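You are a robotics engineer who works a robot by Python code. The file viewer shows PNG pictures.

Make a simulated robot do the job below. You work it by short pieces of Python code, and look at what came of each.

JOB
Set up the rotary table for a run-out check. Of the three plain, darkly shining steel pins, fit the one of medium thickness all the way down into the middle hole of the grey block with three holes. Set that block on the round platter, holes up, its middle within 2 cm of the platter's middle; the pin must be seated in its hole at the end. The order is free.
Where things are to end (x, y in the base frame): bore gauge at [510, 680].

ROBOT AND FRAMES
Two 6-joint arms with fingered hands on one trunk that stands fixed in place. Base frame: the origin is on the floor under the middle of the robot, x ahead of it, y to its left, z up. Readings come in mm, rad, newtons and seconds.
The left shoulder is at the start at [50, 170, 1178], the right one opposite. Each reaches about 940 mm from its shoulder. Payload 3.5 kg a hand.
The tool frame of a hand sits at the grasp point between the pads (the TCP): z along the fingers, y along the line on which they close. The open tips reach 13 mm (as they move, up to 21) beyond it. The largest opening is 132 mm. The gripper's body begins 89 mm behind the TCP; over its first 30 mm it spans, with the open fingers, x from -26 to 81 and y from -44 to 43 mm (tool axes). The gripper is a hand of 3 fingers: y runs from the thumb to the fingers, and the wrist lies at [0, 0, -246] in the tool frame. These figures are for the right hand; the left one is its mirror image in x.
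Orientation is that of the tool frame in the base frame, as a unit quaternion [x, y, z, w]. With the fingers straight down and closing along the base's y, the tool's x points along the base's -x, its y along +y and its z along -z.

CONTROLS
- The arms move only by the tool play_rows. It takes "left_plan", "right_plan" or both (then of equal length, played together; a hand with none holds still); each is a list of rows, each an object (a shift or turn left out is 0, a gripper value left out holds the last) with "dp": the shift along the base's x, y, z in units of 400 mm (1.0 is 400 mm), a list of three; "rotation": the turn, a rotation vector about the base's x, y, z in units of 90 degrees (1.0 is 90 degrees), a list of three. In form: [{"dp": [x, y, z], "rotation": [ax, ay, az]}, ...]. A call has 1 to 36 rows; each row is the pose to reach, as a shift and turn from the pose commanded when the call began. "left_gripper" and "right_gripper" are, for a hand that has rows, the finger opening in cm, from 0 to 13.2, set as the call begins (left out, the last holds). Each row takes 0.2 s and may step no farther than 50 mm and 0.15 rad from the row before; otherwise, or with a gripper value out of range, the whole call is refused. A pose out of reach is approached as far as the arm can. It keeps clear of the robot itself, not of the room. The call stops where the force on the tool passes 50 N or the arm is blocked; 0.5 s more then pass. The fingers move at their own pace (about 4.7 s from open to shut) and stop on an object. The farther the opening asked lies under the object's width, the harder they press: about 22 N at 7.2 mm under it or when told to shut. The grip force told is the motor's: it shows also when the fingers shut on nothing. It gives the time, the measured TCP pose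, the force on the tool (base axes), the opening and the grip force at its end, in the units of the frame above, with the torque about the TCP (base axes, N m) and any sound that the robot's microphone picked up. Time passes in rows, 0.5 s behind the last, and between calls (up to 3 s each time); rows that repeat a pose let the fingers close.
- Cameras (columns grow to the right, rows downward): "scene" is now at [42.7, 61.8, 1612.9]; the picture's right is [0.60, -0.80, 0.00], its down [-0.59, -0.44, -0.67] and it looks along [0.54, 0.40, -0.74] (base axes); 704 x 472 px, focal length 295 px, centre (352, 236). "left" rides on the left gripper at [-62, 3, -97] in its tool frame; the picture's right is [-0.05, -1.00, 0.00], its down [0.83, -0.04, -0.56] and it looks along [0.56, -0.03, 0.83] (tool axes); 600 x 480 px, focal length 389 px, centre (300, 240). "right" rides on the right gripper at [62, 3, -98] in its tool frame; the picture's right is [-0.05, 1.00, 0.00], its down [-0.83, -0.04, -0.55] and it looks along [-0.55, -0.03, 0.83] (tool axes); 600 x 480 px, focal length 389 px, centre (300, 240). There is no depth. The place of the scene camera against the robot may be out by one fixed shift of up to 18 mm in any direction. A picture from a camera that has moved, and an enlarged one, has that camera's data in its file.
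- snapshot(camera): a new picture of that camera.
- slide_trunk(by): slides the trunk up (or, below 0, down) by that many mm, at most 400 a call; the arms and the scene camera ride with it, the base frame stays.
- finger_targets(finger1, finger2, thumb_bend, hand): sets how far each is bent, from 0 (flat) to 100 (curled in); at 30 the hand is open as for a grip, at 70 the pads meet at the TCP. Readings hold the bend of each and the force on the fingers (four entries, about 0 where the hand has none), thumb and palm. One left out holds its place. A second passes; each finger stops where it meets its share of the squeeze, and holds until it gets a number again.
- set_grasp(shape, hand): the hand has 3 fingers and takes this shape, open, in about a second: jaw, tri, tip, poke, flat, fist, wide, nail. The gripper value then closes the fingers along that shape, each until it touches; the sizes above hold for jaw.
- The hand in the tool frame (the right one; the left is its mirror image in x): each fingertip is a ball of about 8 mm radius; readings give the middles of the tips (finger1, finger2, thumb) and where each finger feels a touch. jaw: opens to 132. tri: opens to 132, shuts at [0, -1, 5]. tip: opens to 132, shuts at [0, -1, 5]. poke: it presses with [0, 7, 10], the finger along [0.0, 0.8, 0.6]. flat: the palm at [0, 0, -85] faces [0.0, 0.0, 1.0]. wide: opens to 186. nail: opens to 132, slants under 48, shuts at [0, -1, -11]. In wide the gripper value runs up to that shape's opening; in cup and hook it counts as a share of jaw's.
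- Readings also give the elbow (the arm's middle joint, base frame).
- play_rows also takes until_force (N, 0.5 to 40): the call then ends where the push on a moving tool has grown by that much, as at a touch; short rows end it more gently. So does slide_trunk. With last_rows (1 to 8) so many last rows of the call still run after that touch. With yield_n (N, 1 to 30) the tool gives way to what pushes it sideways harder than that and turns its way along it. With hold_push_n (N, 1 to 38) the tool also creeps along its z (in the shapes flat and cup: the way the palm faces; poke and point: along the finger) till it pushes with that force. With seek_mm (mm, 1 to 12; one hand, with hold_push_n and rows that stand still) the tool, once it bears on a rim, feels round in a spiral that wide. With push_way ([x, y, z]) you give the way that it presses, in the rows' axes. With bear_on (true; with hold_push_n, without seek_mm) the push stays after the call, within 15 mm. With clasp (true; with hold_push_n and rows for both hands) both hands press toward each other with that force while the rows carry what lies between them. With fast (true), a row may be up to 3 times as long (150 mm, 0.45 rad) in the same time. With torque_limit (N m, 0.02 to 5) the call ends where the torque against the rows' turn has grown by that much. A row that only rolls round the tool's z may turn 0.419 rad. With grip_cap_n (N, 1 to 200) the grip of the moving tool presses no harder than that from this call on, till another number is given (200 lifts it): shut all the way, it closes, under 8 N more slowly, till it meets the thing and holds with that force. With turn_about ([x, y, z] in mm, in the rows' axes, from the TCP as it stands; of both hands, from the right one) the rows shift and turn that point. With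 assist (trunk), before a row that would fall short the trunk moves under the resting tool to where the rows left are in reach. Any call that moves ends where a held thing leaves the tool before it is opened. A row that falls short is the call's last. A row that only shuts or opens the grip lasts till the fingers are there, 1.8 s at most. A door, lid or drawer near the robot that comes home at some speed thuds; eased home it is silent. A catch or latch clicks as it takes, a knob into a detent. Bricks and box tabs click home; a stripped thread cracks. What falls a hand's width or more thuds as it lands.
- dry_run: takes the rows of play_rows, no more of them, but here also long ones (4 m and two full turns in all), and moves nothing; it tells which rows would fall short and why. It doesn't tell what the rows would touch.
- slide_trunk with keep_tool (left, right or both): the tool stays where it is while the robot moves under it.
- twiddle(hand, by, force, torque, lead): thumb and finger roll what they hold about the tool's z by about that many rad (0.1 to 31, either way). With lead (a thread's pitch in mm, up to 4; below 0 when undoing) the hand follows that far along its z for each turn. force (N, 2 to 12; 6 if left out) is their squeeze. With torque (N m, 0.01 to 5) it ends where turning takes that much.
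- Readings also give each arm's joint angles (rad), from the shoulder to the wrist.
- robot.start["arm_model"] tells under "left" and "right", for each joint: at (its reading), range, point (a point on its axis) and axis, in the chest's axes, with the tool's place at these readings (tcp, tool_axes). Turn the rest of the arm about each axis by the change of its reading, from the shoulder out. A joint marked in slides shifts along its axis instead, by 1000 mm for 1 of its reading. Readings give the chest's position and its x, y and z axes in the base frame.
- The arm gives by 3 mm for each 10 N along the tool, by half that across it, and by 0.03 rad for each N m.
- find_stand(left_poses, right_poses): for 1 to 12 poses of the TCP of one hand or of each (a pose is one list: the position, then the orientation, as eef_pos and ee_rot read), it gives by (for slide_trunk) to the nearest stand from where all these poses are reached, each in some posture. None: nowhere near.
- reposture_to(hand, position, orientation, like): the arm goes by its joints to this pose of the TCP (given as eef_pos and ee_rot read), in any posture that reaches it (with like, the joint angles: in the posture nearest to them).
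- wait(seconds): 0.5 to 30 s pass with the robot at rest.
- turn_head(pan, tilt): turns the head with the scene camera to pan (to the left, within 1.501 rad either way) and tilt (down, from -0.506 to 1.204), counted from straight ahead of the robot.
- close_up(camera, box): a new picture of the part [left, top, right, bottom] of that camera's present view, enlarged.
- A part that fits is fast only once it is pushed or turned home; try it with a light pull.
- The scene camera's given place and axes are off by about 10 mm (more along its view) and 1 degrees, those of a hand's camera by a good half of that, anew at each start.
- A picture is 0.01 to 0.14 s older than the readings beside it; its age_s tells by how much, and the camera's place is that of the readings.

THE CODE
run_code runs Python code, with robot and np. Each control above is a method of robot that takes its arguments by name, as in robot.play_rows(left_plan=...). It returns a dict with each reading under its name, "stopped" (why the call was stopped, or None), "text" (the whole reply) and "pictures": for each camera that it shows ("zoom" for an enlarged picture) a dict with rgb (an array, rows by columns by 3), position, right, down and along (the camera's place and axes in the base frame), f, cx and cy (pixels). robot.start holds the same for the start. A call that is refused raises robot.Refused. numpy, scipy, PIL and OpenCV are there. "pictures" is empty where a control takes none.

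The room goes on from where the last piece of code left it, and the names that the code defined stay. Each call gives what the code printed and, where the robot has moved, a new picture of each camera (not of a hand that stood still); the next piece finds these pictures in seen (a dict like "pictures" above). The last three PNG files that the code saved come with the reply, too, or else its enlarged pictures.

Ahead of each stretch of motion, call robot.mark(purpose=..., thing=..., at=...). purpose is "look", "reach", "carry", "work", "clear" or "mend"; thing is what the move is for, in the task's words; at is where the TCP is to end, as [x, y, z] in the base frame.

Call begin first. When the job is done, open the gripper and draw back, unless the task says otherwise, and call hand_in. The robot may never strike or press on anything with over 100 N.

Request:
begin()

```text
The code runs in /workdir/runs/start0.
time_s: 0.0
left_eef_pos: [357.2, 540.5, 1149.5]
left_ee_rot: [-0.001, 1.0, 0.0, 0.0]
left_contact_force: [-0.1, 0.3, -0.3]
left_ft_torque: [0.03, -0.01, 0.0]
left_width: 132.0
left_grip_force: 0.1
left_shape: jaw
left_bend: [30.0, 30.0, 30.0]
left_finger forces: [0.1, 0.1, 0.0, 0.1, 0.1, 0.0]
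left_fingertips: [[-12.0, 74.2, 5.4], [11.9, 73.8, 5.5], [-0.1, -74.7, 4.2]]
left_joint angles: [0.878, 2.002, 0.0, 0.108, 0.0, -2.002, 0.693]
left_elbow: [298.0, 467.9, 1356.3]
right_eef_pos: [641.8, 60.7, 1086.4]
right_ee_rot: [0.0, 1.0, 0.0, 0.0]
right_contact_force: [0.3, 0.3, -0.6]
right_ft_torque: [0.03, -0.01, -0.01]
right_width: 131.8
right_grip_force: 0.1
right_shape: jaw
right_bend: [30.0, 30.0, 30.0]
right_finger forces: [0.0, 0.1, 0.0, 0.0, 0.0, 0.1]
right_fingertips: [[12.2, 74.2, 4.9], [-12.3, 73.5, 4.8], [-0.3, -74.6, 3.9]]
right_joint angles: [-0.37, 1.812, 0.0, 0.232, 0.0, -1.81, -1.201]
right_elbow: [549.1, 24.1, 1309.2]
trunk travel left (down, up): [-663.0, 47.0]
chest position: [1.7, 1.1, 1176.1]
chest axes: [[1.0, 0.0, -0.0008], [0.0, 1.0, -0.0008], [0.0008, 0.0008, 1.0]]
head pan, tilt: [0.639, 0.831]
at 0 s; pictures: scene, right, left
```

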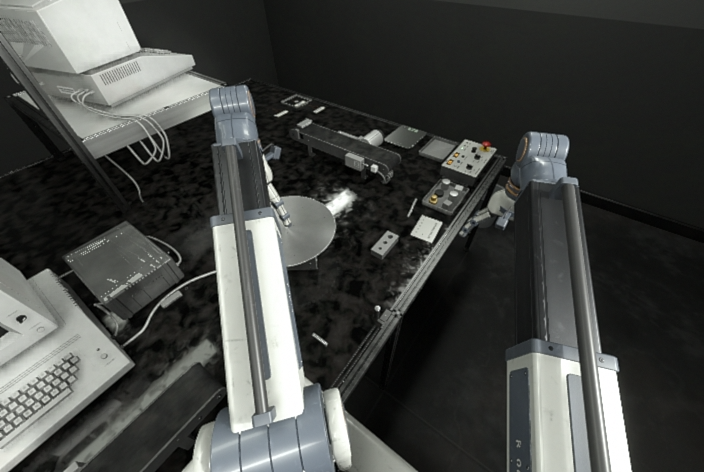

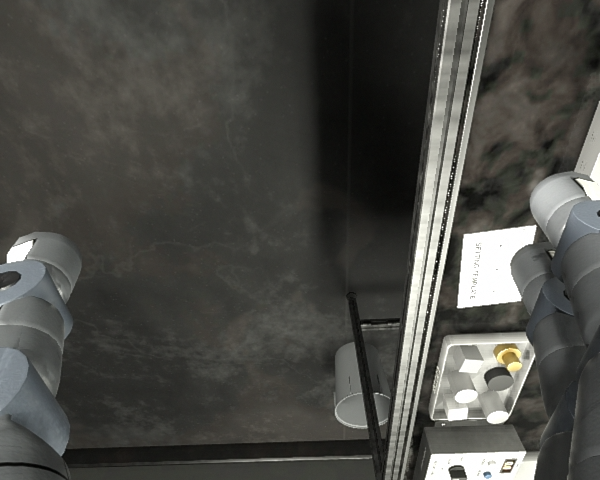

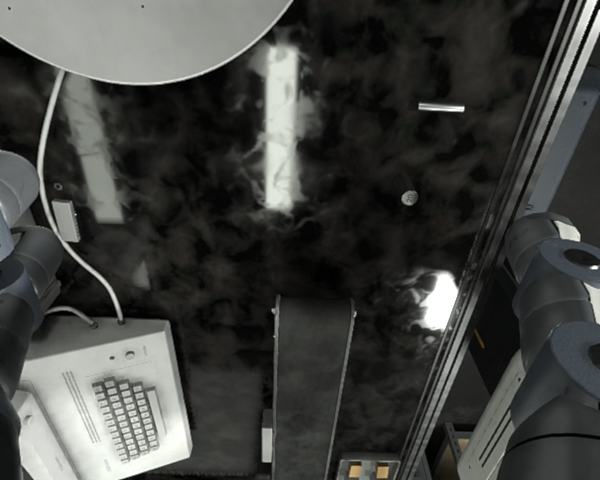

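```python
import numpy as np, json
from PIL import Image
S=robot.start
print(S.keys())
for k,p in S['pictures'].items():
    print(k,{a:(b if a!='rgb' else b.shape) for a,b in p.items()})
print(json.dumps(S['arm_model'],default=lambda o:np.array(o).tolist()))
r=robot.close_up(camera='scene',box=[340,180,480,290])
r2=robot.close_up(camera='scene',box=[260,170,380,290])
r3=robot.close_up(camera='scene',box=[290,270,420,380])
```

```text
dict_keys(['stopped', 'text', 'time_s', 'left_eef_pos', 'left_ee_rot', 'left_contact_force', 'left_ft_torque', 'left_width', 'left_grip_force', 'left_shape', 'left_bend', 'left_finger forces', 'left_fingertips', 'left_joint angles', 'left_elbow', 'right_eef_pos', 'right_ee_rot', 'right_contact_force', 'right_ft_torque', 'right_width', 'right_grip_force', 'right_shape', 'right_bend', 'right_finger forces', 'right_fingertips', 'right_joint angles', 'right_elbow', 'trunk travel left (down, up)', 'chest position', 'chest axes', 'head pan, tilt', 'pictures', 'arm_model'])
scene {'position': array([  42.7,   61.8, 1612.9]), 'right': array([ 5.965e-01, -8.026e-01,  1.000e-04]), 'down': array([-0.5932, -0.4409, -0.6736]), 'along': array([ 0.5407,  0.4017, -0.7391]), 'f': 294.9, 'cx': 352.0, 'cy': 236.0, 'age_s': 0.032, 'rgb': (472, 704, 3)}
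right {'position': array([ 579.4,   64. , 1183.6]), 'right': array([ 5.250e-02,  9.987e-01, -5.000e-04]), 'down': array([ 0.8315, -0.0434,  0.5538]), 'along': array([ 0.553 , -0.0296, -0.8326]), 'f': 389.2, 'cx': 300.0, 'cy': 240.0, 'age_s': 0.039, 'rgb': (480, 600, 3)}
left {'position': array([ 419.3,  545.4, 1247.8]), 'right': array([ 0.0518, -0.9986,  0.0015]), 'down': array([-0.8302, -0.0422,  0.5559]), 'along': array([-0.5551, -0.03  , -0.8313]), 'f': 389.2, 'cx': 300.0, 'cy': 240.0, 'age_s': 0.015, 'rgb': (480, 600, 3)}
{"left": {"at": [0.8779, 2.00102, 0.0, 0.10769, 0.0, -2.00102, 0.6929], "range": [[-1.8675, 1.8675], [0.66323, 2.40855], [0.0, 0.0], [0.0, 0.27925], [-2.86234, 2.86234], [-2.00713, 2.00713], [-3.00197, 3.00197]], "point": [[49.2, 169.2, -129.1], [49.0, 169.1, 0.9], [223.1, 378.8, 126.4], [297.2, 468.0, 179.7], [297.2, 468.0, 179.7], [355.2, 537.9, 221.5], [355.2, 538.0, 156.5]], "axis": [[-0.0008, -0.0008, 1.0], [0.7694, -0.6387, 0.0001], [0.0, 0.0, 0.0], [0.5802, 0.699, 0.4181], [-0.5802, -0.699, -0.4181], [0.7694, -0.6387, 0.0001], [-0.0008, -0.0008, 1.0]], "slides": [false, false, false, true, false, false, false], "tcp": [355.4, 538.1, -24.8], "tool_axes": [[-1.0, 0.0, -0.0008], [0.0, 1.0, 0.0008], [0.0008, 0.0008, -1.0]]}, "right": {"at": [-0.37071, 1.81078, 0.0, 0.2323, 0.0, -1.81078, -1.20009], "range": [[-1.8675, 1.8675], [0.66323, 2.40855], [0.0, 0.0], [0.0, 0.27925], [-2.86234, 2.86234], [-2.00713, 2.00713], [-3.00197, 3.00197]], "point": [[49.2, -170.8, -129.3], [49.0, -170.9, 0.7], [320.6, -65.4, 72.3], [549.0, 23.4, 132.5], [549.0, 23.4, 132.5], [639.5, 58.6, 156.4], [639.6, 58.7, 91.4]], "axis": [[0.0008, 0.0008, -1.0], [0.3624, -0.932, -0.0004], [0.0, 0.0, 0.0], [0.9051, 0.3518, 0.2387], [0.9051, 0.3518, 0.2387], [0.3624, -0.932, -0.0004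], [0.0008, 0.0008, -1.0]], "slides": [false, false, false, true, false, false, false], "tcp": [639.7, 58.8, -90.0], "tool_axes": [[-1.0, 0.0, -0.0008], [0.0, 1.0, 0.0008], [0.0008, 0.0008, -1.0]]}}
at 0 s; pictures: 002_zoom.png, 003_zoom.png, 004_zoom.png
```

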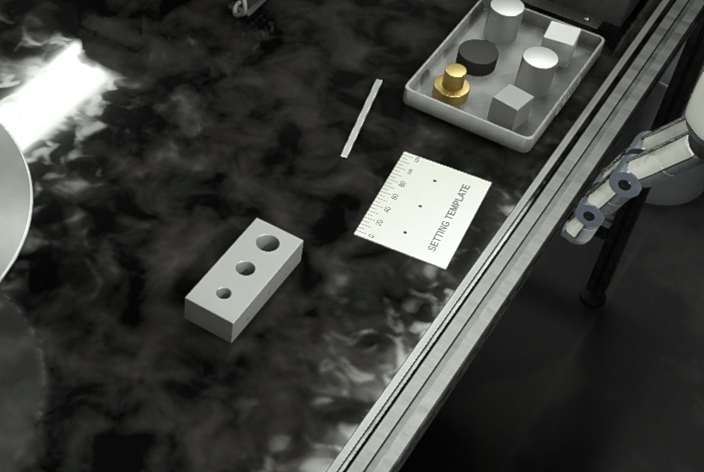

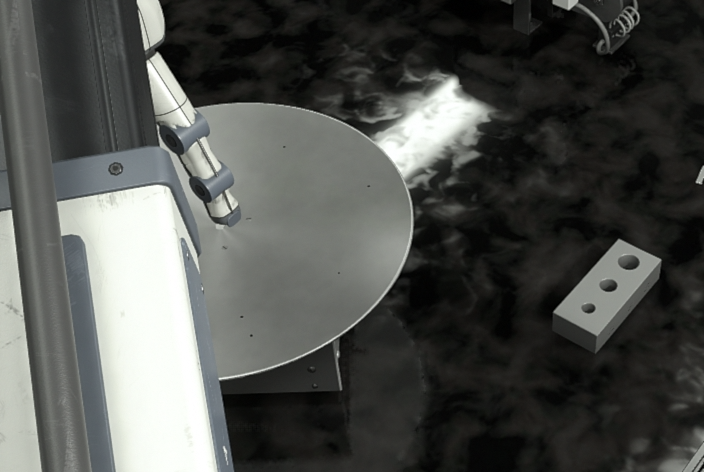

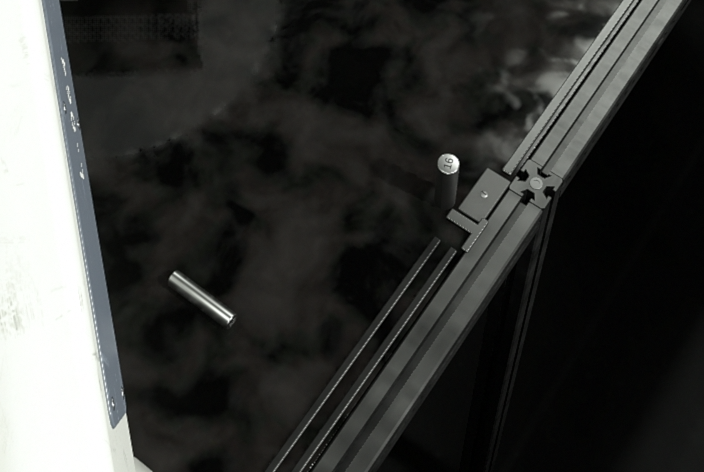

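```python
Z={}
Z['a']=robot.close_up(camera='left',box=[390,70,490,150])['pictures']['zoom']
Z['b']=robot.close_up(camera='left',box=[360,160,460,240])['pictures']['zoom']
Z['c']=robot.close_up(camera='left',box=[20,150,140,250])['pictures']['zoom']
for k,p in Z.items(): print(k,{a:(b if a!='rgb' else b.shape) for a,b in p.items()})
```

```text
a {'position': array([ 419.3,  545.4, 1247.8]), 'right': array([ 0.0518, -0.9986,  0.0015]), 'down': array([-0.8302, -0.0422,  0.5559]), 'along': array([-0.5551, -0.03  , -0.8313]), 'f': 2335.4, 'cx': -540.0, 'cy': 1020.0, 'age_s': 0.015, 'rgb': (480, 600, 3)}
b {'position': array([ 419.3,  545.4, 1247.8]), 'right': array([ 0.0518, -0.9986,  0.0015]), 'down': array([-0.8302, -0.0422,  0.5559]), 'along': array([-0.5551, -0.03  , -0.8313]), 'f': 2335.4, 'cx': -360.0, 'cy': 480.0, 'age_s': 0.015, 'rgb': (480, 600, 3)}
c {'position': array([ 419.3,  545.4, 1247.8]), 'right': array([ 0.0518, -0.9986,  0.0015]), 'down': array([-0.8302, -0.0422,  0.5559]), 'along': array([-0.5551, -0.03  , -0.8313]), 'f': 1868.3, 'cx': 1356.0, 'cy': 432.0, 'age_s': 0.015, 'rgb': (480, 600, 3)}
at 0 s; pictures: 005_zoom.png, 006_zoom.png, 007_zoom.png
```

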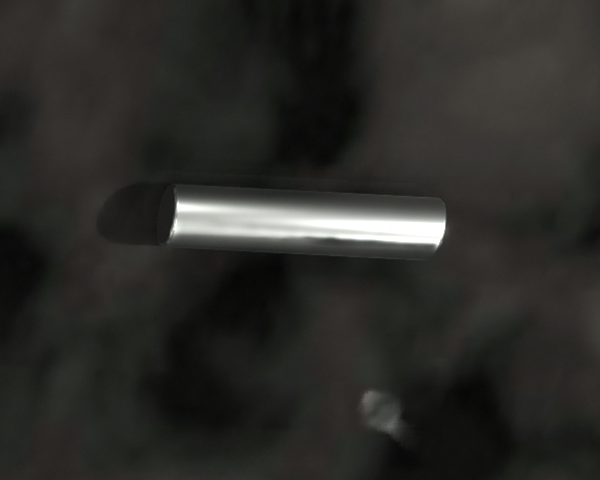

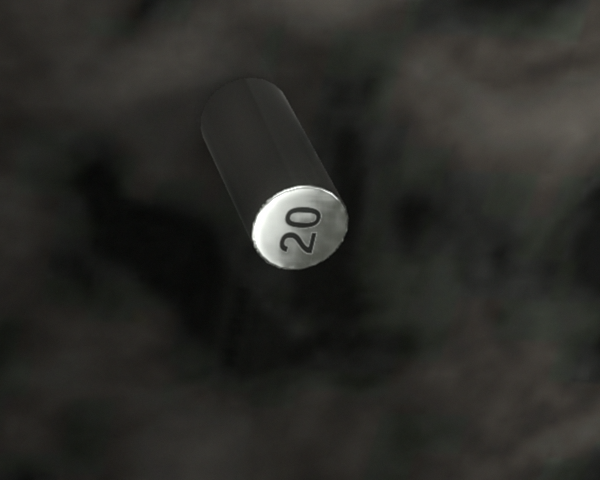

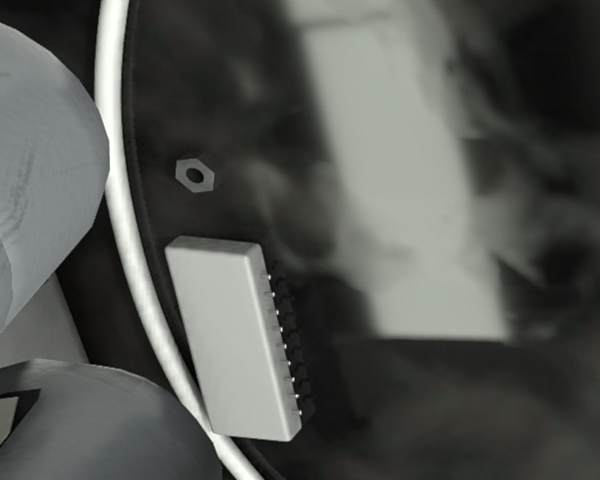

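```python
def ray(p,u,v):
    d=np.array(p['along'])+np.array(p['right'])*(u-p['cx'])/p['f']+np.array(p['down'])*(v-p['cy'])/p['f']
    return np.array(p['position'],float),d/np.linalg.norm(d)
def onz(p,u,v,z):
    o,d=ray(p,u,v); return o+d*(z-o[2])/d[2]
def tri(*rs):
    A=np.zeros((3,3));b=np.zeros(3)
    for o,d in rs:
        M=np.eye(3)-np.outer(d,d);A+=M;b+=M@o
    x=np.linalg.solve(A,b)
    return x,[np.linalg.norm(np.cross(x-o,d)) for o,d in rs]
def proj(p,X):
    q=np.array(X,float)-p['position']
    z=q@np.array(p['along'])
    return np.array([p['cx']+p['f']*(q@np.array(p['right']))/z,p['cy']+p['f']*(q@np.array(p['down']))/z])
np.set_printoptions(precision=2,suppress=True)
s1=r['pictures']['zoom'];s2=r2['pictures']['zoom'];s3=r3['pictures']['zoom']
print(tri(ray(s3,173,277),ray(Z['a'],168,214)))
print(tri(ray(s3,232,321),ray(Z['a'],440,229)))
z1=robot.close_up(camera='scene',box=[355,290,415,330])['pictures']['zoom']
z2=robot.close_up(camera='scene',box=[355,222,415,262])['pictures']['zoom']
z3=robot.close_up(camera='left',box=[0,0,320,130])['pictures']['zoom']
```

```text
(array([287.9 , 387.67, 731.64]), [np.float64(4.732651137722479), np.float64(4.732651137722412)])
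(array([288.19, 330.83, 736.82]), [np.float64(5.778884050197706), np.float64(5.77888405019763)])
at 0 s; pictures: 008_zoom.png, 009_zoom.png, 010_zoom.png
```

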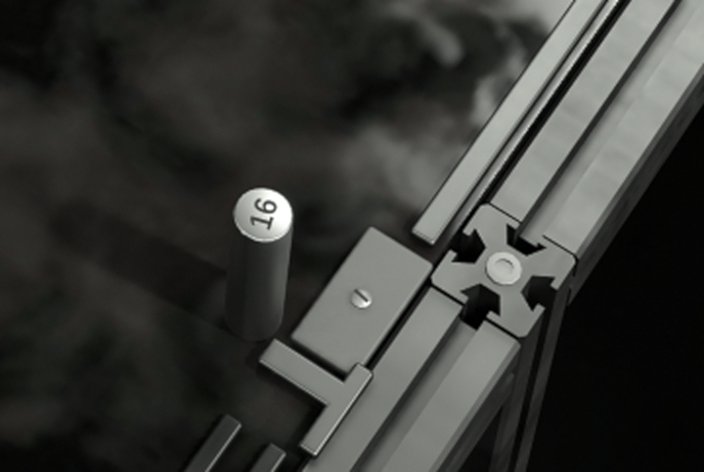

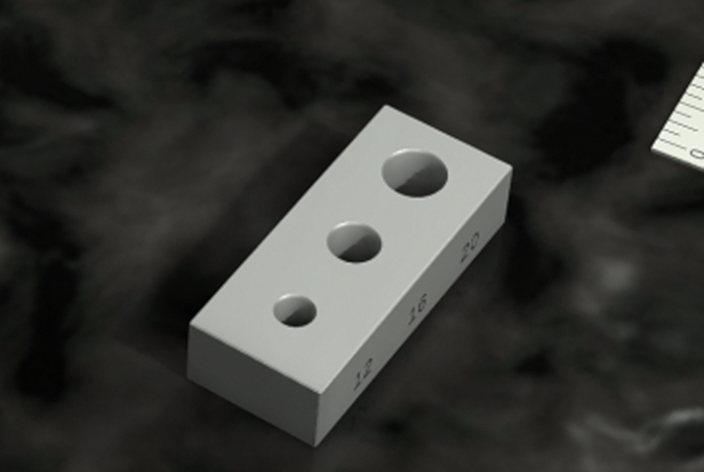

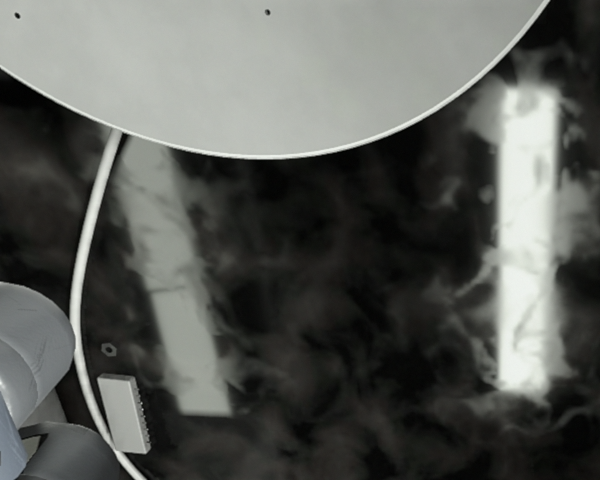

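```python
for zt in (720,730,740,750):
    print('table',zt)
    print(' lying',onz(Z['a'],168,214,zt+6),onz(Z['a'],440,229,zt+6), np.linalg.norm(onz(Z['a'],300,189,zt+6)-onz(Z['a'],297,253,zt+6)))
    b=onz(z1,253,316,zt); print(' pin16 base',b)
    o,d=ray(z1,263,215)
    t=((b-o)[:2]@d[:2])/(d[:2]@d[:2]); top=o+d*t; print(' top',top, 'dia', 60/z1['f']*((top-o)@z1['along']))
    c0=onz(z2,316,447,zt); o,d=ray(z2,321,392); t=((c0-o)[:2]@d[:2])/(d[:2]@d[:2]); ct=o+d*t
    print(' block corner',c0,ct)
    C=[onz(z2,u,v,ct[2]) for u,v in [(321,392),(191,324),(386,105),(512,167)]]
    print(np.array(C), [np.linalg.norm(C[i]-C[(i+1)%4]).round(1) for i in range(4)])
    print(' holes',[onz(z2,u,v,ct[2]) for u,v in [(294.5,310),(354,242),(415,173)]])
    b=onz(Z['b'],245,118,zt); o,d=ray(Z['b'],300,227)
    t=((b-o)[:2]@d[:2])/(d[:2]@d[:2]); top=o+d*t; print(' pin20',b,top)
z4=robot.close_up(camera='right',box=[440,210,560,320])['pictures']['zoom']
z5=robot.close_up(camera='scene',box=[400,205,460,250])['pictures']['zoom']
z6=robot.close_up(camera='scene',box=[260,80,520,230])['pictures']['zoom']
```

```text
table 720
 lying [290.28 383.06 726.  ] [290.16 322.77 726.  ] 13.870938600166191
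 pin16 base [456.26 268.7  720.  ]
 top [455.88 269.45 777.01] dia 16.03215015185564
 block corner [664.69 381.67 720.  ] [664.44 382.15 748.48]
[[664.44 382.15 748.48]
 [663.05 431.24 748.48]
 [783.99 432.3  748.48]
 [784.86 382.85 748.48]] [np.float64(49.1), np.float64(120.9), np.float64(49.5), np.float64(120.4)]
 holes [array([688.06, 407.51, 748.48]), array([724.52, 407.69, 748.48]), array([762.97, 407.72, 748.48])]
 pin20 [181.61 383.01 720.  ] [181.57 383.07 777.6 ]
table 730
 lying [292.75 386.17 736.  ] [292.64 327.03 736.  ] 13.605109957004684
 pin16 base [451.63 266.38 730.  ]
 top [451.25 267.13 786.37] dia 15.852598688625092
 block corner [657.72 378.08 730.  ] [657.47 378.56 758.16]
[[657.47 378.56 758.16]
 [656.1  427.1  758.16]
 [775.69 428.15 758.16]
 [776.55 379.26 758.16]] [np.float64(48.6), np.float64(119.6), np.float64(48.9), np.float64(119.1)]
 holes [array([680.83, 403.64, 758.16]), array([716.88, 403.82, 758.16]), array([754.9 , 403.84, 758.16])]
 pin20 [186.12 386.09 730.  ] [186.08 386.14 786.51]
table 740
 lying [295.22 389.29 746.  ] [295.11 331.3  746.  ] 13.33928131384323
 pin16 base [446.99 264.06 740.  ]
 top [446.62 264.8  795.73] dia 15.673047225394543
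 block corner [650.75 374.5  740.  ] [650.51 374.98 767.84]
[[650.51 374.98 767.84]
 [649.15 422.96 767.84]
 [767.38 424.   767.84]
 [768.24 375.66 767.84]] [np.float64(48.0), np.float64(118.2), np.float64(48.3), np.float64(117.7)]
 holes [array([673.61, 399.77, 767.84]), array([709.25, 399.95, 767.84]), array([746.83, 399.97, 767.84])]
 pin20 [190.62 389.17 740.  ] [190.58 389.22 795.42]
table 750
 lying [297.7 392.4 756. ] [297.59 335.57 756.  ] 13.073452670681736
 pin16 base [442.36 261.74 750.  ]
 top [441.99 262.48 805.09] dia 15.493495762163997
 block corner [643.79 370.92 750.  ] [643.55 371.39 777.52]
[[643.55 371.39 777.52]
 [642.21 418.82 777.52]
 [759.08 419.86 777.52]
 [759.92 372.07 777.52]] [np.float64(47.5), np.float64(116.9), np.float64(47.8), np.float64(116.4)]
 holes [array([666.38, 395.9 , 777.52]), array([701.61, 396.07, 777.52]), array([738.77, 396.09, 777.52])]
 pin20 [195.12 392.24 750.  ] [195.09 392.3  804.32]
at 0 s; pictures: 011_zoom.png, 012_zoom.png, 013_zoom.png
```

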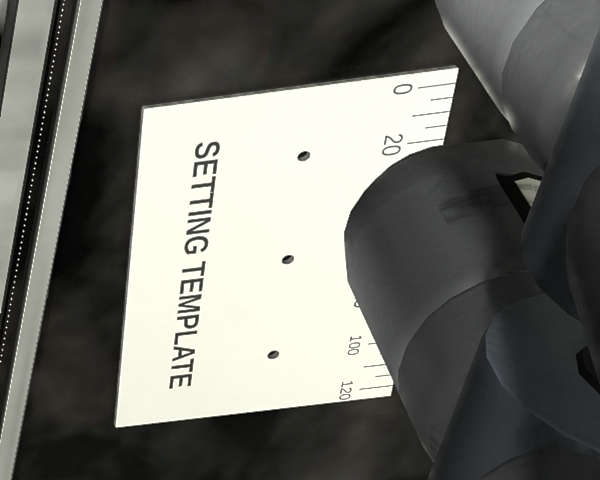

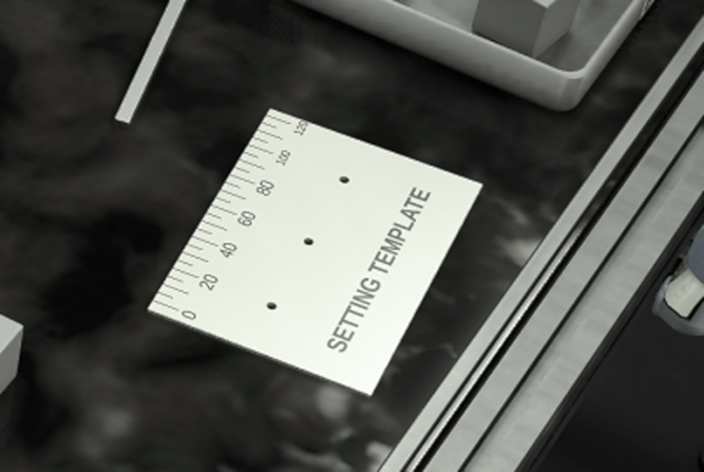

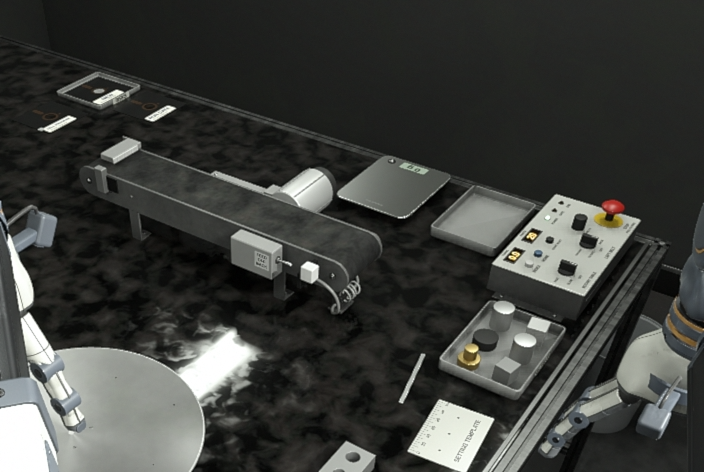

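```python
for a,b in [((271.5,306),(303.5,156)),((308.5,241.5),(288,259)),((344.5,180),(273.5,354.5)),((371,395),(142,107)),((482,184),(116,427)),((148,308),(458,68))]:
    print(tri(ray(z5,*a),ray(z4,*b)))
from scipy.optimize import least_squares
def circ(P):
    P=np.array(P)[:,:2];A=np.c_[2*P,np.ones(len(P))];s=np.linalg.lstsq(A,(P**2).sum(1),rcond=None)[0]
    R=np.sqrt(s[2]+s[0]**2+s[1]**2);return s[:2],R,np.std(np.linalg.norm(P-s[:2],axis=1))
ps=[(200,106),(250,102),(300,108),(350,125),(385,152),(405,181),(413,220),(405,260),(385,295),(340,338),(280,368),(225,379)]
pl=[(0,69),(60,107),(130,137),(200,155),(260,159),(330,153),(400,132),(460,98),(510,54),(549,3)]
for z in (740,760,780,790,800,810,820):
    print(z,circ([onz(s2,u,v,z) for u,v in ps]),circ([onz(z3,u,v,z) for u,v in pl]))
z7=robot.close_up(camera='scene',box=[438,135,503,185])['pictures']['zoom']
z8=robot.close_up(camera='scene',box=[300,290,420,400])['pictures']['zoom']
z9=robot.close_up(camera='left',box=[440,0,600,200])['pictures']['zoom']
```

```text
(array([907.87, 333.71, 705.27]), [np.float64(13.970904584289418), np.float64(13.970904584289624)])
(array([946.82, 336.37, 709.55]), [np.float64(14.660505827001849), np.float64(14.660505827002067)])
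(array([983.12, 337.85, 715.93]), [np.float64(15.436860574591575), np.float64(15.436860574591371)])
(array([899.3 , 283.96, 689.26]), [np.float64(11.884750805699182), np.float64(11.884750805699218)])
(array([1022.08,  292.17,  709.17]), [np.float64(15.262740409603074), np.float64(15.262740409603193)])
(array([871.13, 370.97, 711.98]), [np.float64(13.990694660104005), np.float64(13.990694660104023)])
740 (array([558.81, 779.7 ]), np.float64(200.93407838823066), np.float64(0.7531208470440865)) (array([545.54, 747.78]), np.float64(245.59675424210823), np.float64(0.6187917926739945))
760 (array([546.99, 763.25]), np.float64(196.330250266174), np.float64(0.7358652428042436)) (array([540.57, 739.81]), np.float64(235.92378243265287), np.float64(0.5944203160030873))
780 (array([535.16, 746.81]), np.float64(191.72642214411496), np.float64(0.7186096385643967)) (array([535.59, 731.84]), np.float64(226.25081062319748), np.float64(0.5700488393322118))
790 (array([529.25, 738.58]), np.float64(189.42450808308885), np.float64(0.7099818364444723)) (array([533.11, 727.85]), np.float64(221.41432471846926), np.float64(0.5578631009967531))
800 (array([523.34, 730.36]), np.float64(187.12259402206303), np.float64(0.7013540343245209)) (array([530.62, 723.87]), np.float64(216.5778388137409), np.float64(0.5456773626613145))
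810 (array([517.42, 722.13]), np.float64(184.8206799610399), np.float64(0.6927262322046245)) (array([528.14, 719.88]), np.float64(211.74135290901035), np.float64(0.5334916243258506))
820 (array([511.51, 713.91]), np.float64(182.51876590001157), np.float64(0.684098430084694)) (array([525.65, 715.9 ]), np.float64(206.90486700428363), np.float64(0.5213058859904168))
at 0 s; pictures: 014_zoom.png, 015_zoom.png, 016_zoom.png
```

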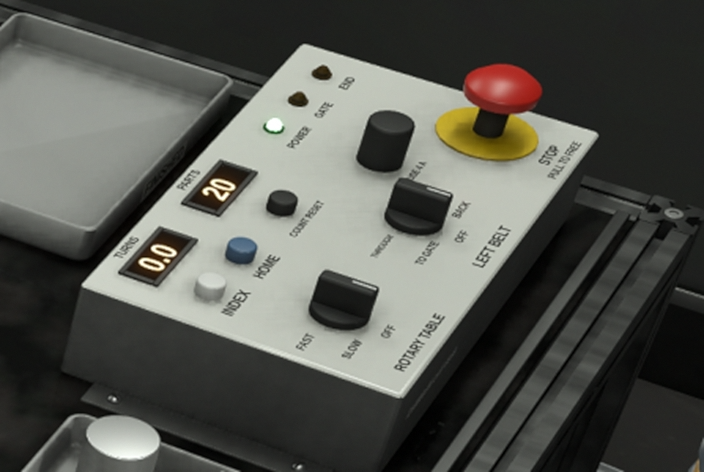

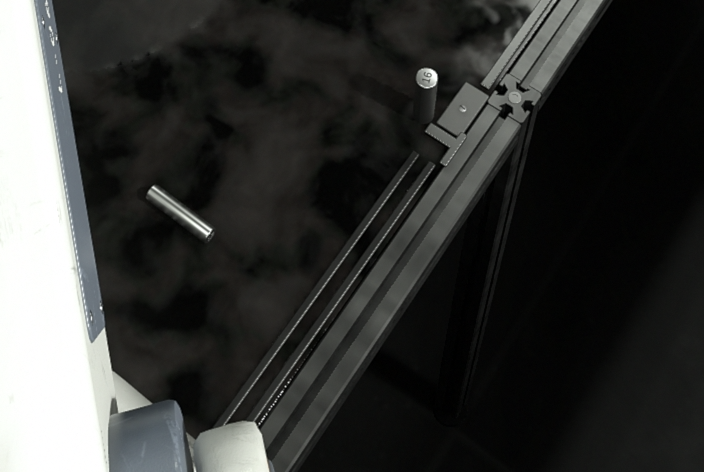

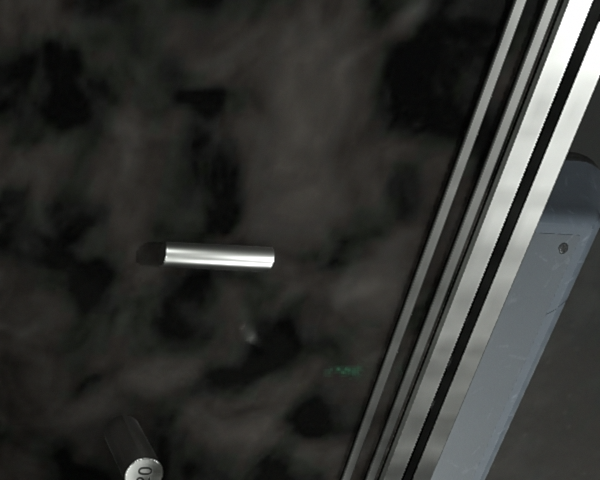

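```python
import cv2
from scipy.ndimage import map_coordinates, gaussian_filter
def edge_ring(p,c,r0,r1,sign=-1,n=72,ang=None,sig=1.0):
    g=gaussian_filter(p['rgb'].astype(float).mean(2),sig)
    out=[]
    for a in (np.linspace(0,2*np.pi,n,endpoint=False) if ang is None else ang):
        rr=np.arange(r0,r1,0.25)
        u=c[0]+rr*np.cos(a);v=c[1]+rr*np.sin(a)
        s=map_coordinates(g,[v-0.5,u-0.5],order=1)
        d=np.gradient(s)*sign if sign else np.abs(np.gradient(s))
        i=np.argmax(d);out.append((u[i],v[i]))
    return np.array(out)
E=edge_ring(Z['b'],(300,227),36,60)
for z in (800,820,840,860): print(z,circ([onz(Z['b'],u,v,z) for u,v in E]))
E=edge_ring(z1,(263,215),21,38)
for z in (780,800,820,840,860): print(z,circ([onz(z1,u,v,z) for u,v in E]))
for z in (720,740,760,780):
    print(z,'right scale',np.linalg.norm(onz(z4,420,86,z)-onz(z4,361,389,z)), np.linalg.norm(onz(z4,142,107,z)-onz(z4,116,427,z)),np.linalg.norm(onz(z5,371,395,z)-onz(z5,482,184,z)), onz(z4,288,259,z),onz(z5,308.5,241.5,z))
q=[0,1,0,0]
for P in ([700,395,780],[680,395,780],[715,400,760],[508,678,900],[440,260,810],[430,255,820]):
    print(P,robot.find_stand(left_poses=[P+q])['text'])
```

```text
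800 (array([192.73, 390.7 ]), np.float64(10.110773605828525), np.float64(0.1294186864056627))
820 (array([202.85, 397.61]), np.float64(9.659198187967666), np.float64(0.12363848603026448))
840 (array([212.97, 404.52]), np.float64(9.207622770116775), np.float64(0.11785828565485164))
860 (array([223.09, 411.42]), np.float64(8.756047352259117), np.float64(0.11207808527945547))
780 (array([454.42, 268.65]), np.float64(7.839861784364813), np.float64(0.09578471611107148))
800 (array([444.54, 263.68]), np.float64(7.651607209165463), np.float64(0.09348468690928607))
820 (array([434.65, 258.72]), np.float64(7.463352633951347), np.float64(0.09118465770750818))
840 (array([424.76, 253.75]), np.float64(7.275098058763823), np.float64(0.08888462850573471))
860 (array([414.88, 248.78]), np.float64(7.086843483557269), np.float64(0.08658459930397384))
720 right scale 131.9995877929929 143.05642567590172 131.7359260007277 [955.82 341.33 720.  ] [917.35 325.21 720.  ]
740 right scale 126.30504129631487 136.88488013336948 128.78518289398068 [939.58 329.37 740.  ] [897.76 319.31 740.  ]
760 right scale 120.61049479963707 130.71333459083706 125.83443978723342 [923.34 317.4  760.  ] [878.17 313.41 760.  ]
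780 right scale 114.91594830295915 124.5417890483046 122.88369668048618 [907.1  305.44 780.  ] [858.58 307.51 780.  ]
[700, 395, 780] by: None
[680, 395, 780] by: None
[715, 400, 760] by: None
[508, 678, 900] by: None
[440, 260, 810] by: -300.0
[430, 255, 820] by: None
at 0 s; pictures: scene
```

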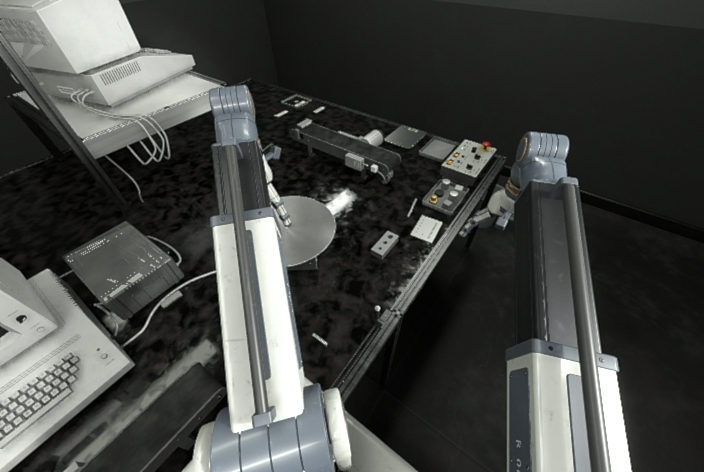

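```python
from scipy.spatial.transform import Rotation as Rot, Slerp
cur=dict(p=np.array(S['left_eef_pos']),R=Rot.from_quat(S['left_ee_rot']))
R0=Rot.from_quat([0,1,0,0])
def row(P,R,p0=None,Rb=None):
    p0=cur['p'] if p0 is None else p0; Rb=cur['R'] if Rb is None else Rb
    return {'dp':((np.array(P,float)-p0)/400).tolist(),'rotation':((R*Rb.inv()).as_rotvec()/(np.pi/2)).tolist()}
for P in ([700,395,780],[680,395,780],[660,395,780],[700,395,930],[508,678,900],[440,260,810],[430,255,820],[440,260,790],[440,260,860]):
    d=robot.dry_run(left_plan=[row(P,R0)])
    print(P,d['text'],'\n')
```

```text
[700, 395, 780] left hand would fall short: row 1 (row 1: joint 3 at its end (1 is at the shoulder); short by 7.0 mm and 0.0 rad; the last pose is in reach with the trunk moved by -50.0 mm; with assist the robot looks for a place from which the rows are in reach)
left fingertips at the last pose, as now bent (base frame): [[711.0, 467.0, 777.0], [687.0, 468.0, 777.0], [699.0, 319.0, 778.0]] 

[680, 395, 780] every row is in reach
left fingertips at the last pose, as now bent (base frame): [[691.0, 467.0, 777.0], [667.0, 468.0, 777.0], [679.0, 319.0, 778.0]] 

[660, 395, 780] every row is in reach
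left fingertips at the last pose, as now bent (base frame): [[671.0, 467.0, 777.0], [647.0, 468.0, 777.0], [659.0, 319.0, 778.0]] 

[700, 395, 930] every row is in reach
left fingertips at the last pose, as now bent (base frame): [[711.0, 467.0, 927.0], [687.0, 468.0, 927.0], [699.0, 319.0, 928.0]] 

[508, 678, 900] every row is in reach
left fingertips at the last pose, as now bent (base frame): [[519.0, 750.0, 897.0], [495.0, 751.0, 897.0], [507.0, 602.0, 898.0]] 

[440, 260, 810] left hand would fall short: row 1 (row 1: joint 3 at its end (1 is at the shoulder); short by 237.0 mm and 0.0 rad; the last pose is in reach with the trunk moved by -300.0 mm; with assist the robot looks for a place from which the rows are in reach)
left fingertips at the last pose, as now bent (base frame): [[451.0, 332.0, 807.0], [427.0, 333.0, 807.0], [439.0, 184.0, 808.0]] 

[430, 255, 820] left hand would fall short: row 1 (row 1: joint 3 at its end (1 is at the shoulder); short by 245.0 mm and 0.0 rad; no clear posture reaches the last pose from here; it does with the tool turned by [-0.262, 0.0, 0.0] rad about the base axes; with assist the robot looks for a place from which the rows are in reach)
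left fingertips at the last pose, as now bent (base frame): [[441.0, 327.0, 817.0], [417.0, 328.0, 817.0], [429.0, 179.0, 818.0]] 

[440, 260, 790] left hand would fall short: row 1 (row 1: joint 3 at its end (1 is at the shoulder); short by 251.0 mm and 0.0 rad; another posture of the arm reaches the last pose; with assist the robot looks for a place from which the rows are in reach)
left fingertips at the last pose, as now bent (base frame): [[451.0, 332.0, 787.0], [427.0, 333.0, 787.0], [439.0, 184.0, 788.0]] 

[440, 260, 860] left hand would fall short: row 1 (row 1: joint 3 at its end (1 is at the shoulder); short by 206.0 mm and 0.0 rad; the last pose is in reach with the trunk moved by -250.0 mm; with assist the robot looks for a place from which the rows are in reach)
left fingertips at the last pose, as now bent (base frame): [[451.0, 332.0, 857.0], [427.0, 333.0, 857.0], [439.0, 184.0, 858.0]]
at 0 s; pictures: scene
```

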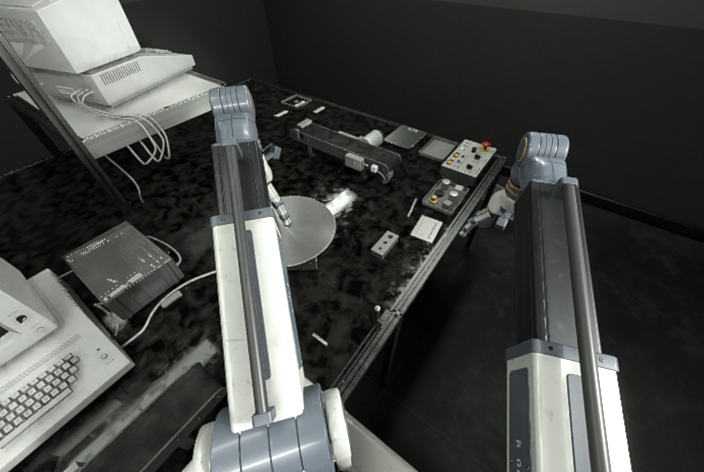

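```python
AM=S['arm_model']['left']
def cam_at(P,R):
    M=R.as_matrix()
    return dict(position=np.array(P)+M@np.array([-62,3,-97.]),right=M@np.array([-.052,-.9986,0]),down=M@np.array([.83,-.043,-.555]),along=M@np.array([.555,-.03,.831]),f=389.2,cx=300,cy=240)
def reach(P,R,dz=0):
    w=np.array(P)+R.apply([0,0,-246.]); s=np.array([50.7,170.2,1177.2+dz]); return np.linalg.norm(w-s)
def RY(d): return Rot.from_euler('y',d,degrees=True)
def RZ(d): return Rot.from_euler('z',d,degrees=True)
def RX(d): return Rot.from_euler('x',d,degrees=True)
Rb=RY(-10)*R0
print(Rb.apply([0,0,1]))
pts=dict(plat=[510,680,880],pin=[440,260,808],block=[705,398,778],bl2=[765,398,778],ly=[297,360,756])
for P,R in (([520,480,1060],RY(-5)*R0),([600,445,1000],RY(-10)*R0),([640,425,980],Rb),([685,400,890],Rb),([705,398,765],Rb),([510,680,900],Rb)):
    c=cam_at(P,R);print(P,reach(P,R).round(),{k:proj(c,v).round().tolist() for k,v in pts.items()})
last=S
def upd(r):
    global last
    last=r; cur['p']=np.array(r['left_eef_pos']);cur['R']=Rot.from_quat(r['left_ee_rot'])
    print('t',r['time_s'],'stop',r['stopped'],'pos',r['left_eef_pos'],'rot',(cur['R']*R0.inv()).as_rotvec(degrees=True),'F',r['left_contact_force'],'T',r['left_ft_torque'],'w',r['left_width'],'g',r['left_grip_force'],'chest',r['chest position'])
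    return r
from scipy.interpolate import CubicSpline, PchipInterpolator
def path(wps,Rend=None,step=35,rstep=0.11,ease=(True,True),rspan=(0,1),minrows=2):
    P=np.array([cur['p']]+[np.array(w,float) for w in wps])
    s=np.r_[0,np.cumsum(np.linalg.norm(np.diff(P,axis=0),axis=1)+1e-6)]
    f=PchipInterpolator(s/s[-1],P,axis=0)
    tt=np.linspace(0,1,400);Q=f(tt);L=np.r_[0,np.cumsum(np.linalg.norm(np.diff(Q,axis=0),axis=1)+1e-9)]
    rv=np.zeros(3) if Rend is None else (Rend*cur['R'].inv()).as_rotvec()
    for n in range(minrows,37):
        v=np.ones(n)
        k=np.arange(n)
        if ease[0]: v=np.minimum(v,(k+1)/3)
        if ease[1]: v=np.minimum(v,(n-k)/3.5)
        a=np.cumsum(v)/v.sum()
        b=np.clip((a-rspan[0])/(rspan[1]-rspan[0]),0,1)
        if np.diff(np.r_[0,a]).max()*L[-1]<=step and np.diff(np.r_[0,b]).max()*np.linalg.norm(rv)<=rstep: break
    X=f(np.interp(a*L[-1],L,tt))
    return [{'dp':((x-cur['p'])/400).tolist(),'rotation':(rv*bb/(np.pi/2)).tolist()} for x,bb in zip(X,b)]
rows=path([[600,445,1000]],Rb,step=42)
print(len(rows),robot.dry_run(left_plan=rows)['text'])
```

```text
[ 0.17  0.   -0.98]
[520, 480, 1060] 559.0 {'plat': [12.0, 113.0], 'pin': [519.0, 195.0], 'block': [427.0, -178.0], 'bl2': [447.0, -310.0], 'ly': [384.0, 281.0]}
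[600, 445, 1000] 580.0 {'plat': [-69.0, 273.0], 'pin': [488.0, 321.0], 'block': [370.0, -20.0], 'bl2': [382.0, -129.0], 'ly': [356.0, 391.0]}
[640, 425, 980] 605.0 {'plat': [-107.0, 341.0], 'pin': [466.0, 369.0], 'block': [340.0, 39.0], 'bl2': [349.0, -66.0], 'ly': [338.0, 429.0]}
[685, 400, 890] 636.0 {'plat': [-304.0, 536.0], 'pin': [468.0, 499.0], 'block': [303.0, 118.0], 'bl2': [310.0, -13.0], 'ly': [318.0, 536.0]}
[705, 398, 765] 674.0 {'plat': [-1117.0, 1263.0], 'pin': [560.0, 789.0], 'block': [300.0, 251.0], 'bl2': [315.0, -15.0], 'ly': [323.0, 737.0]}
[510, 680, 900] 659.0 {'plat': [299.0, 210.0], 'pin': [973.0, 309.0], 'block': [1021.0, -300.0], 'bl2': [1161.0, -559.0], 'ly': [649.0, 409.0]}
10 every row is in reach
left fingertips at the last pose, as now bent (base frame): [[612.0, 517.0, 999.0], [588.0, 518.0, 995.0], [600.0, 369.0, 998.0]]
at 0 s; pictures: scene
```

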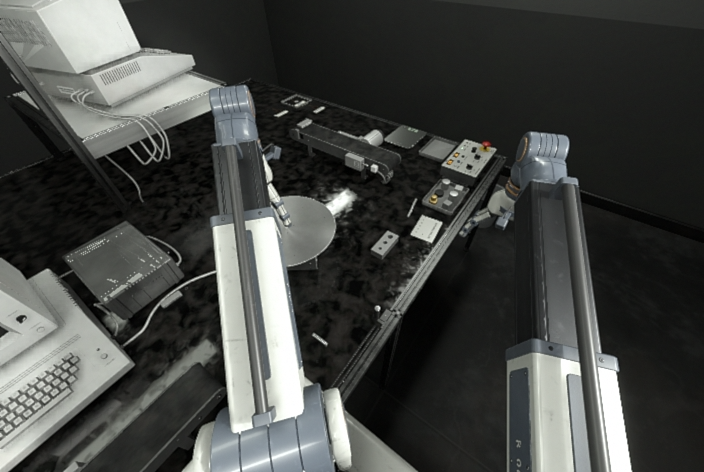

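```python
robot.mark(purpose='reach',thing='grey block with three holes',at=[705,398,765])
rows=path([[655,420,1000]],Rb,step=42)
m1=upd(robot.play_rows(left_plan=rows))
```

```text
t 3.3 stop None pos [655.4, 419.2, 1002.5] rot [ 0.   -9.64  0.11] F [0.6, -0.9, 0.0] T [0.0, 0.0, -0.02] w 132.0 g 0.0 chest [2.0, 0.9, 1176.1]
at 3 s; pictures: scene, left
```

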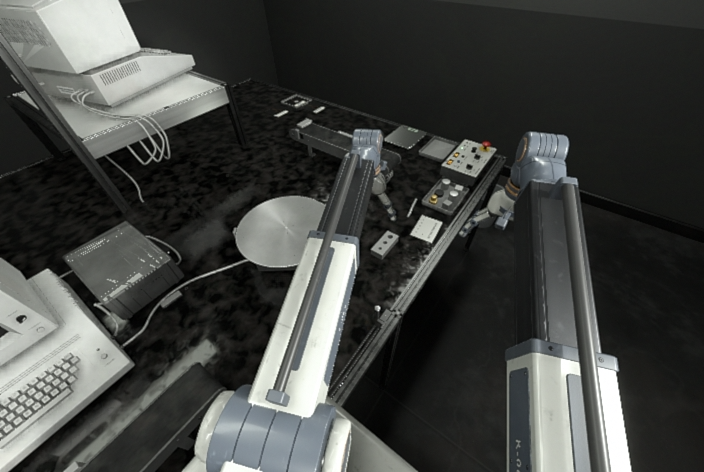

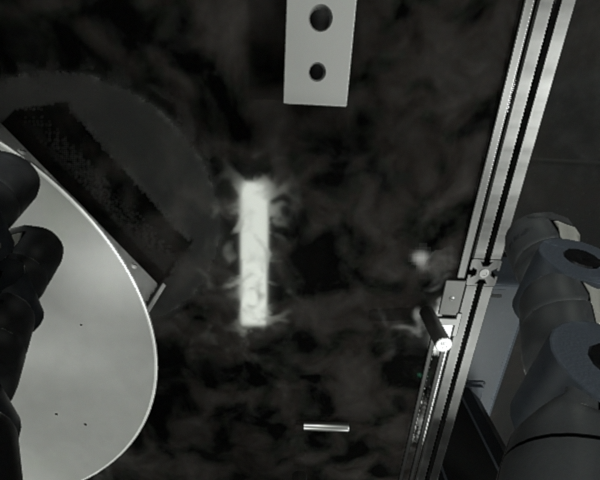

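```python
L1=seen['left']
a1=robot.close_up(camera='left',box=[245,0,395,120])['pictures']['zoom']
a2=robot.close_up(camera='left',box=[385,255,522.5,365])['pictures']['zoom']
a3=robot.close_up(camera='left',box=[276,388,376,468])['pictures']['zoom']
print(L1['position'],a1['position'],a1['along'],L1['along'])
```

```text
[ 700.3  422.2 1109.5] [ 700.3  422.2 1109.5] [-0.41 -0.03 -0.91] [-0.41 -0.03 -0.91]
at 3 s; pictures: 038_zoom.png, 039_zoom.png, 040_zoom.png
```

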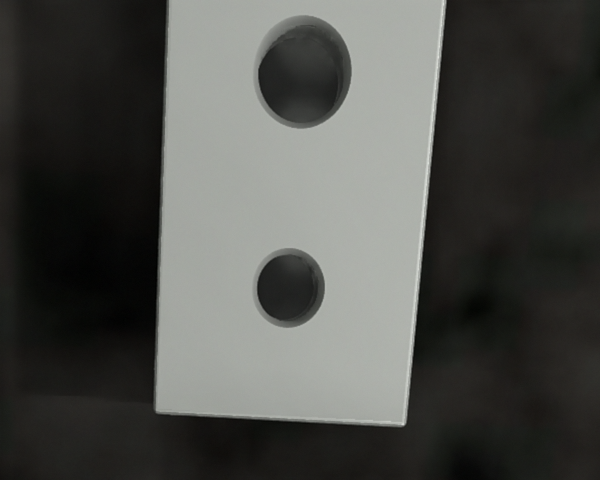

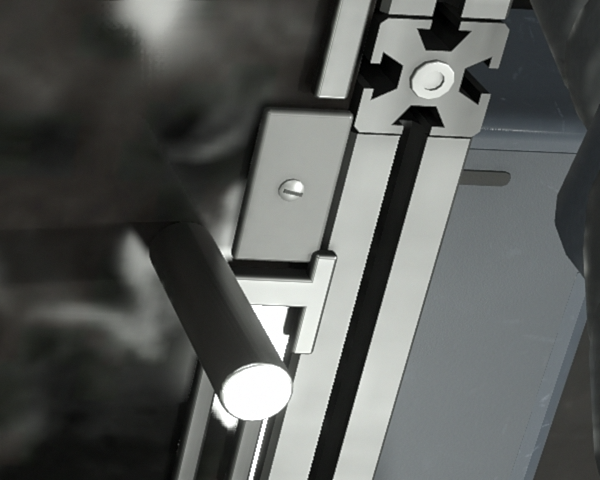

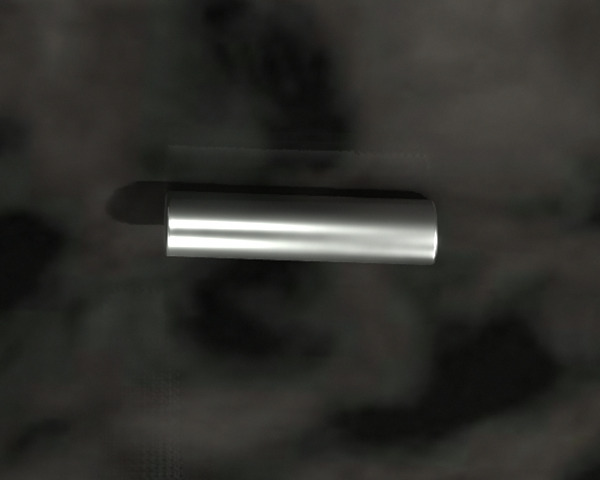

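```python
a4=robot.close_up(camera='scene',box=[225,185,345,275])['pictures']['zoom']
a5=robot.close_up(camera='left',box=[0,160,400,480])['pictures']['zoom']
a6=robot.close_up(camera='scene',box=[355,180,455,265])['pictures']['zoom']
```

```text
at 3 s; pictures: 041_zoom.png, 042_zoom.png, 043_zoom.png
```

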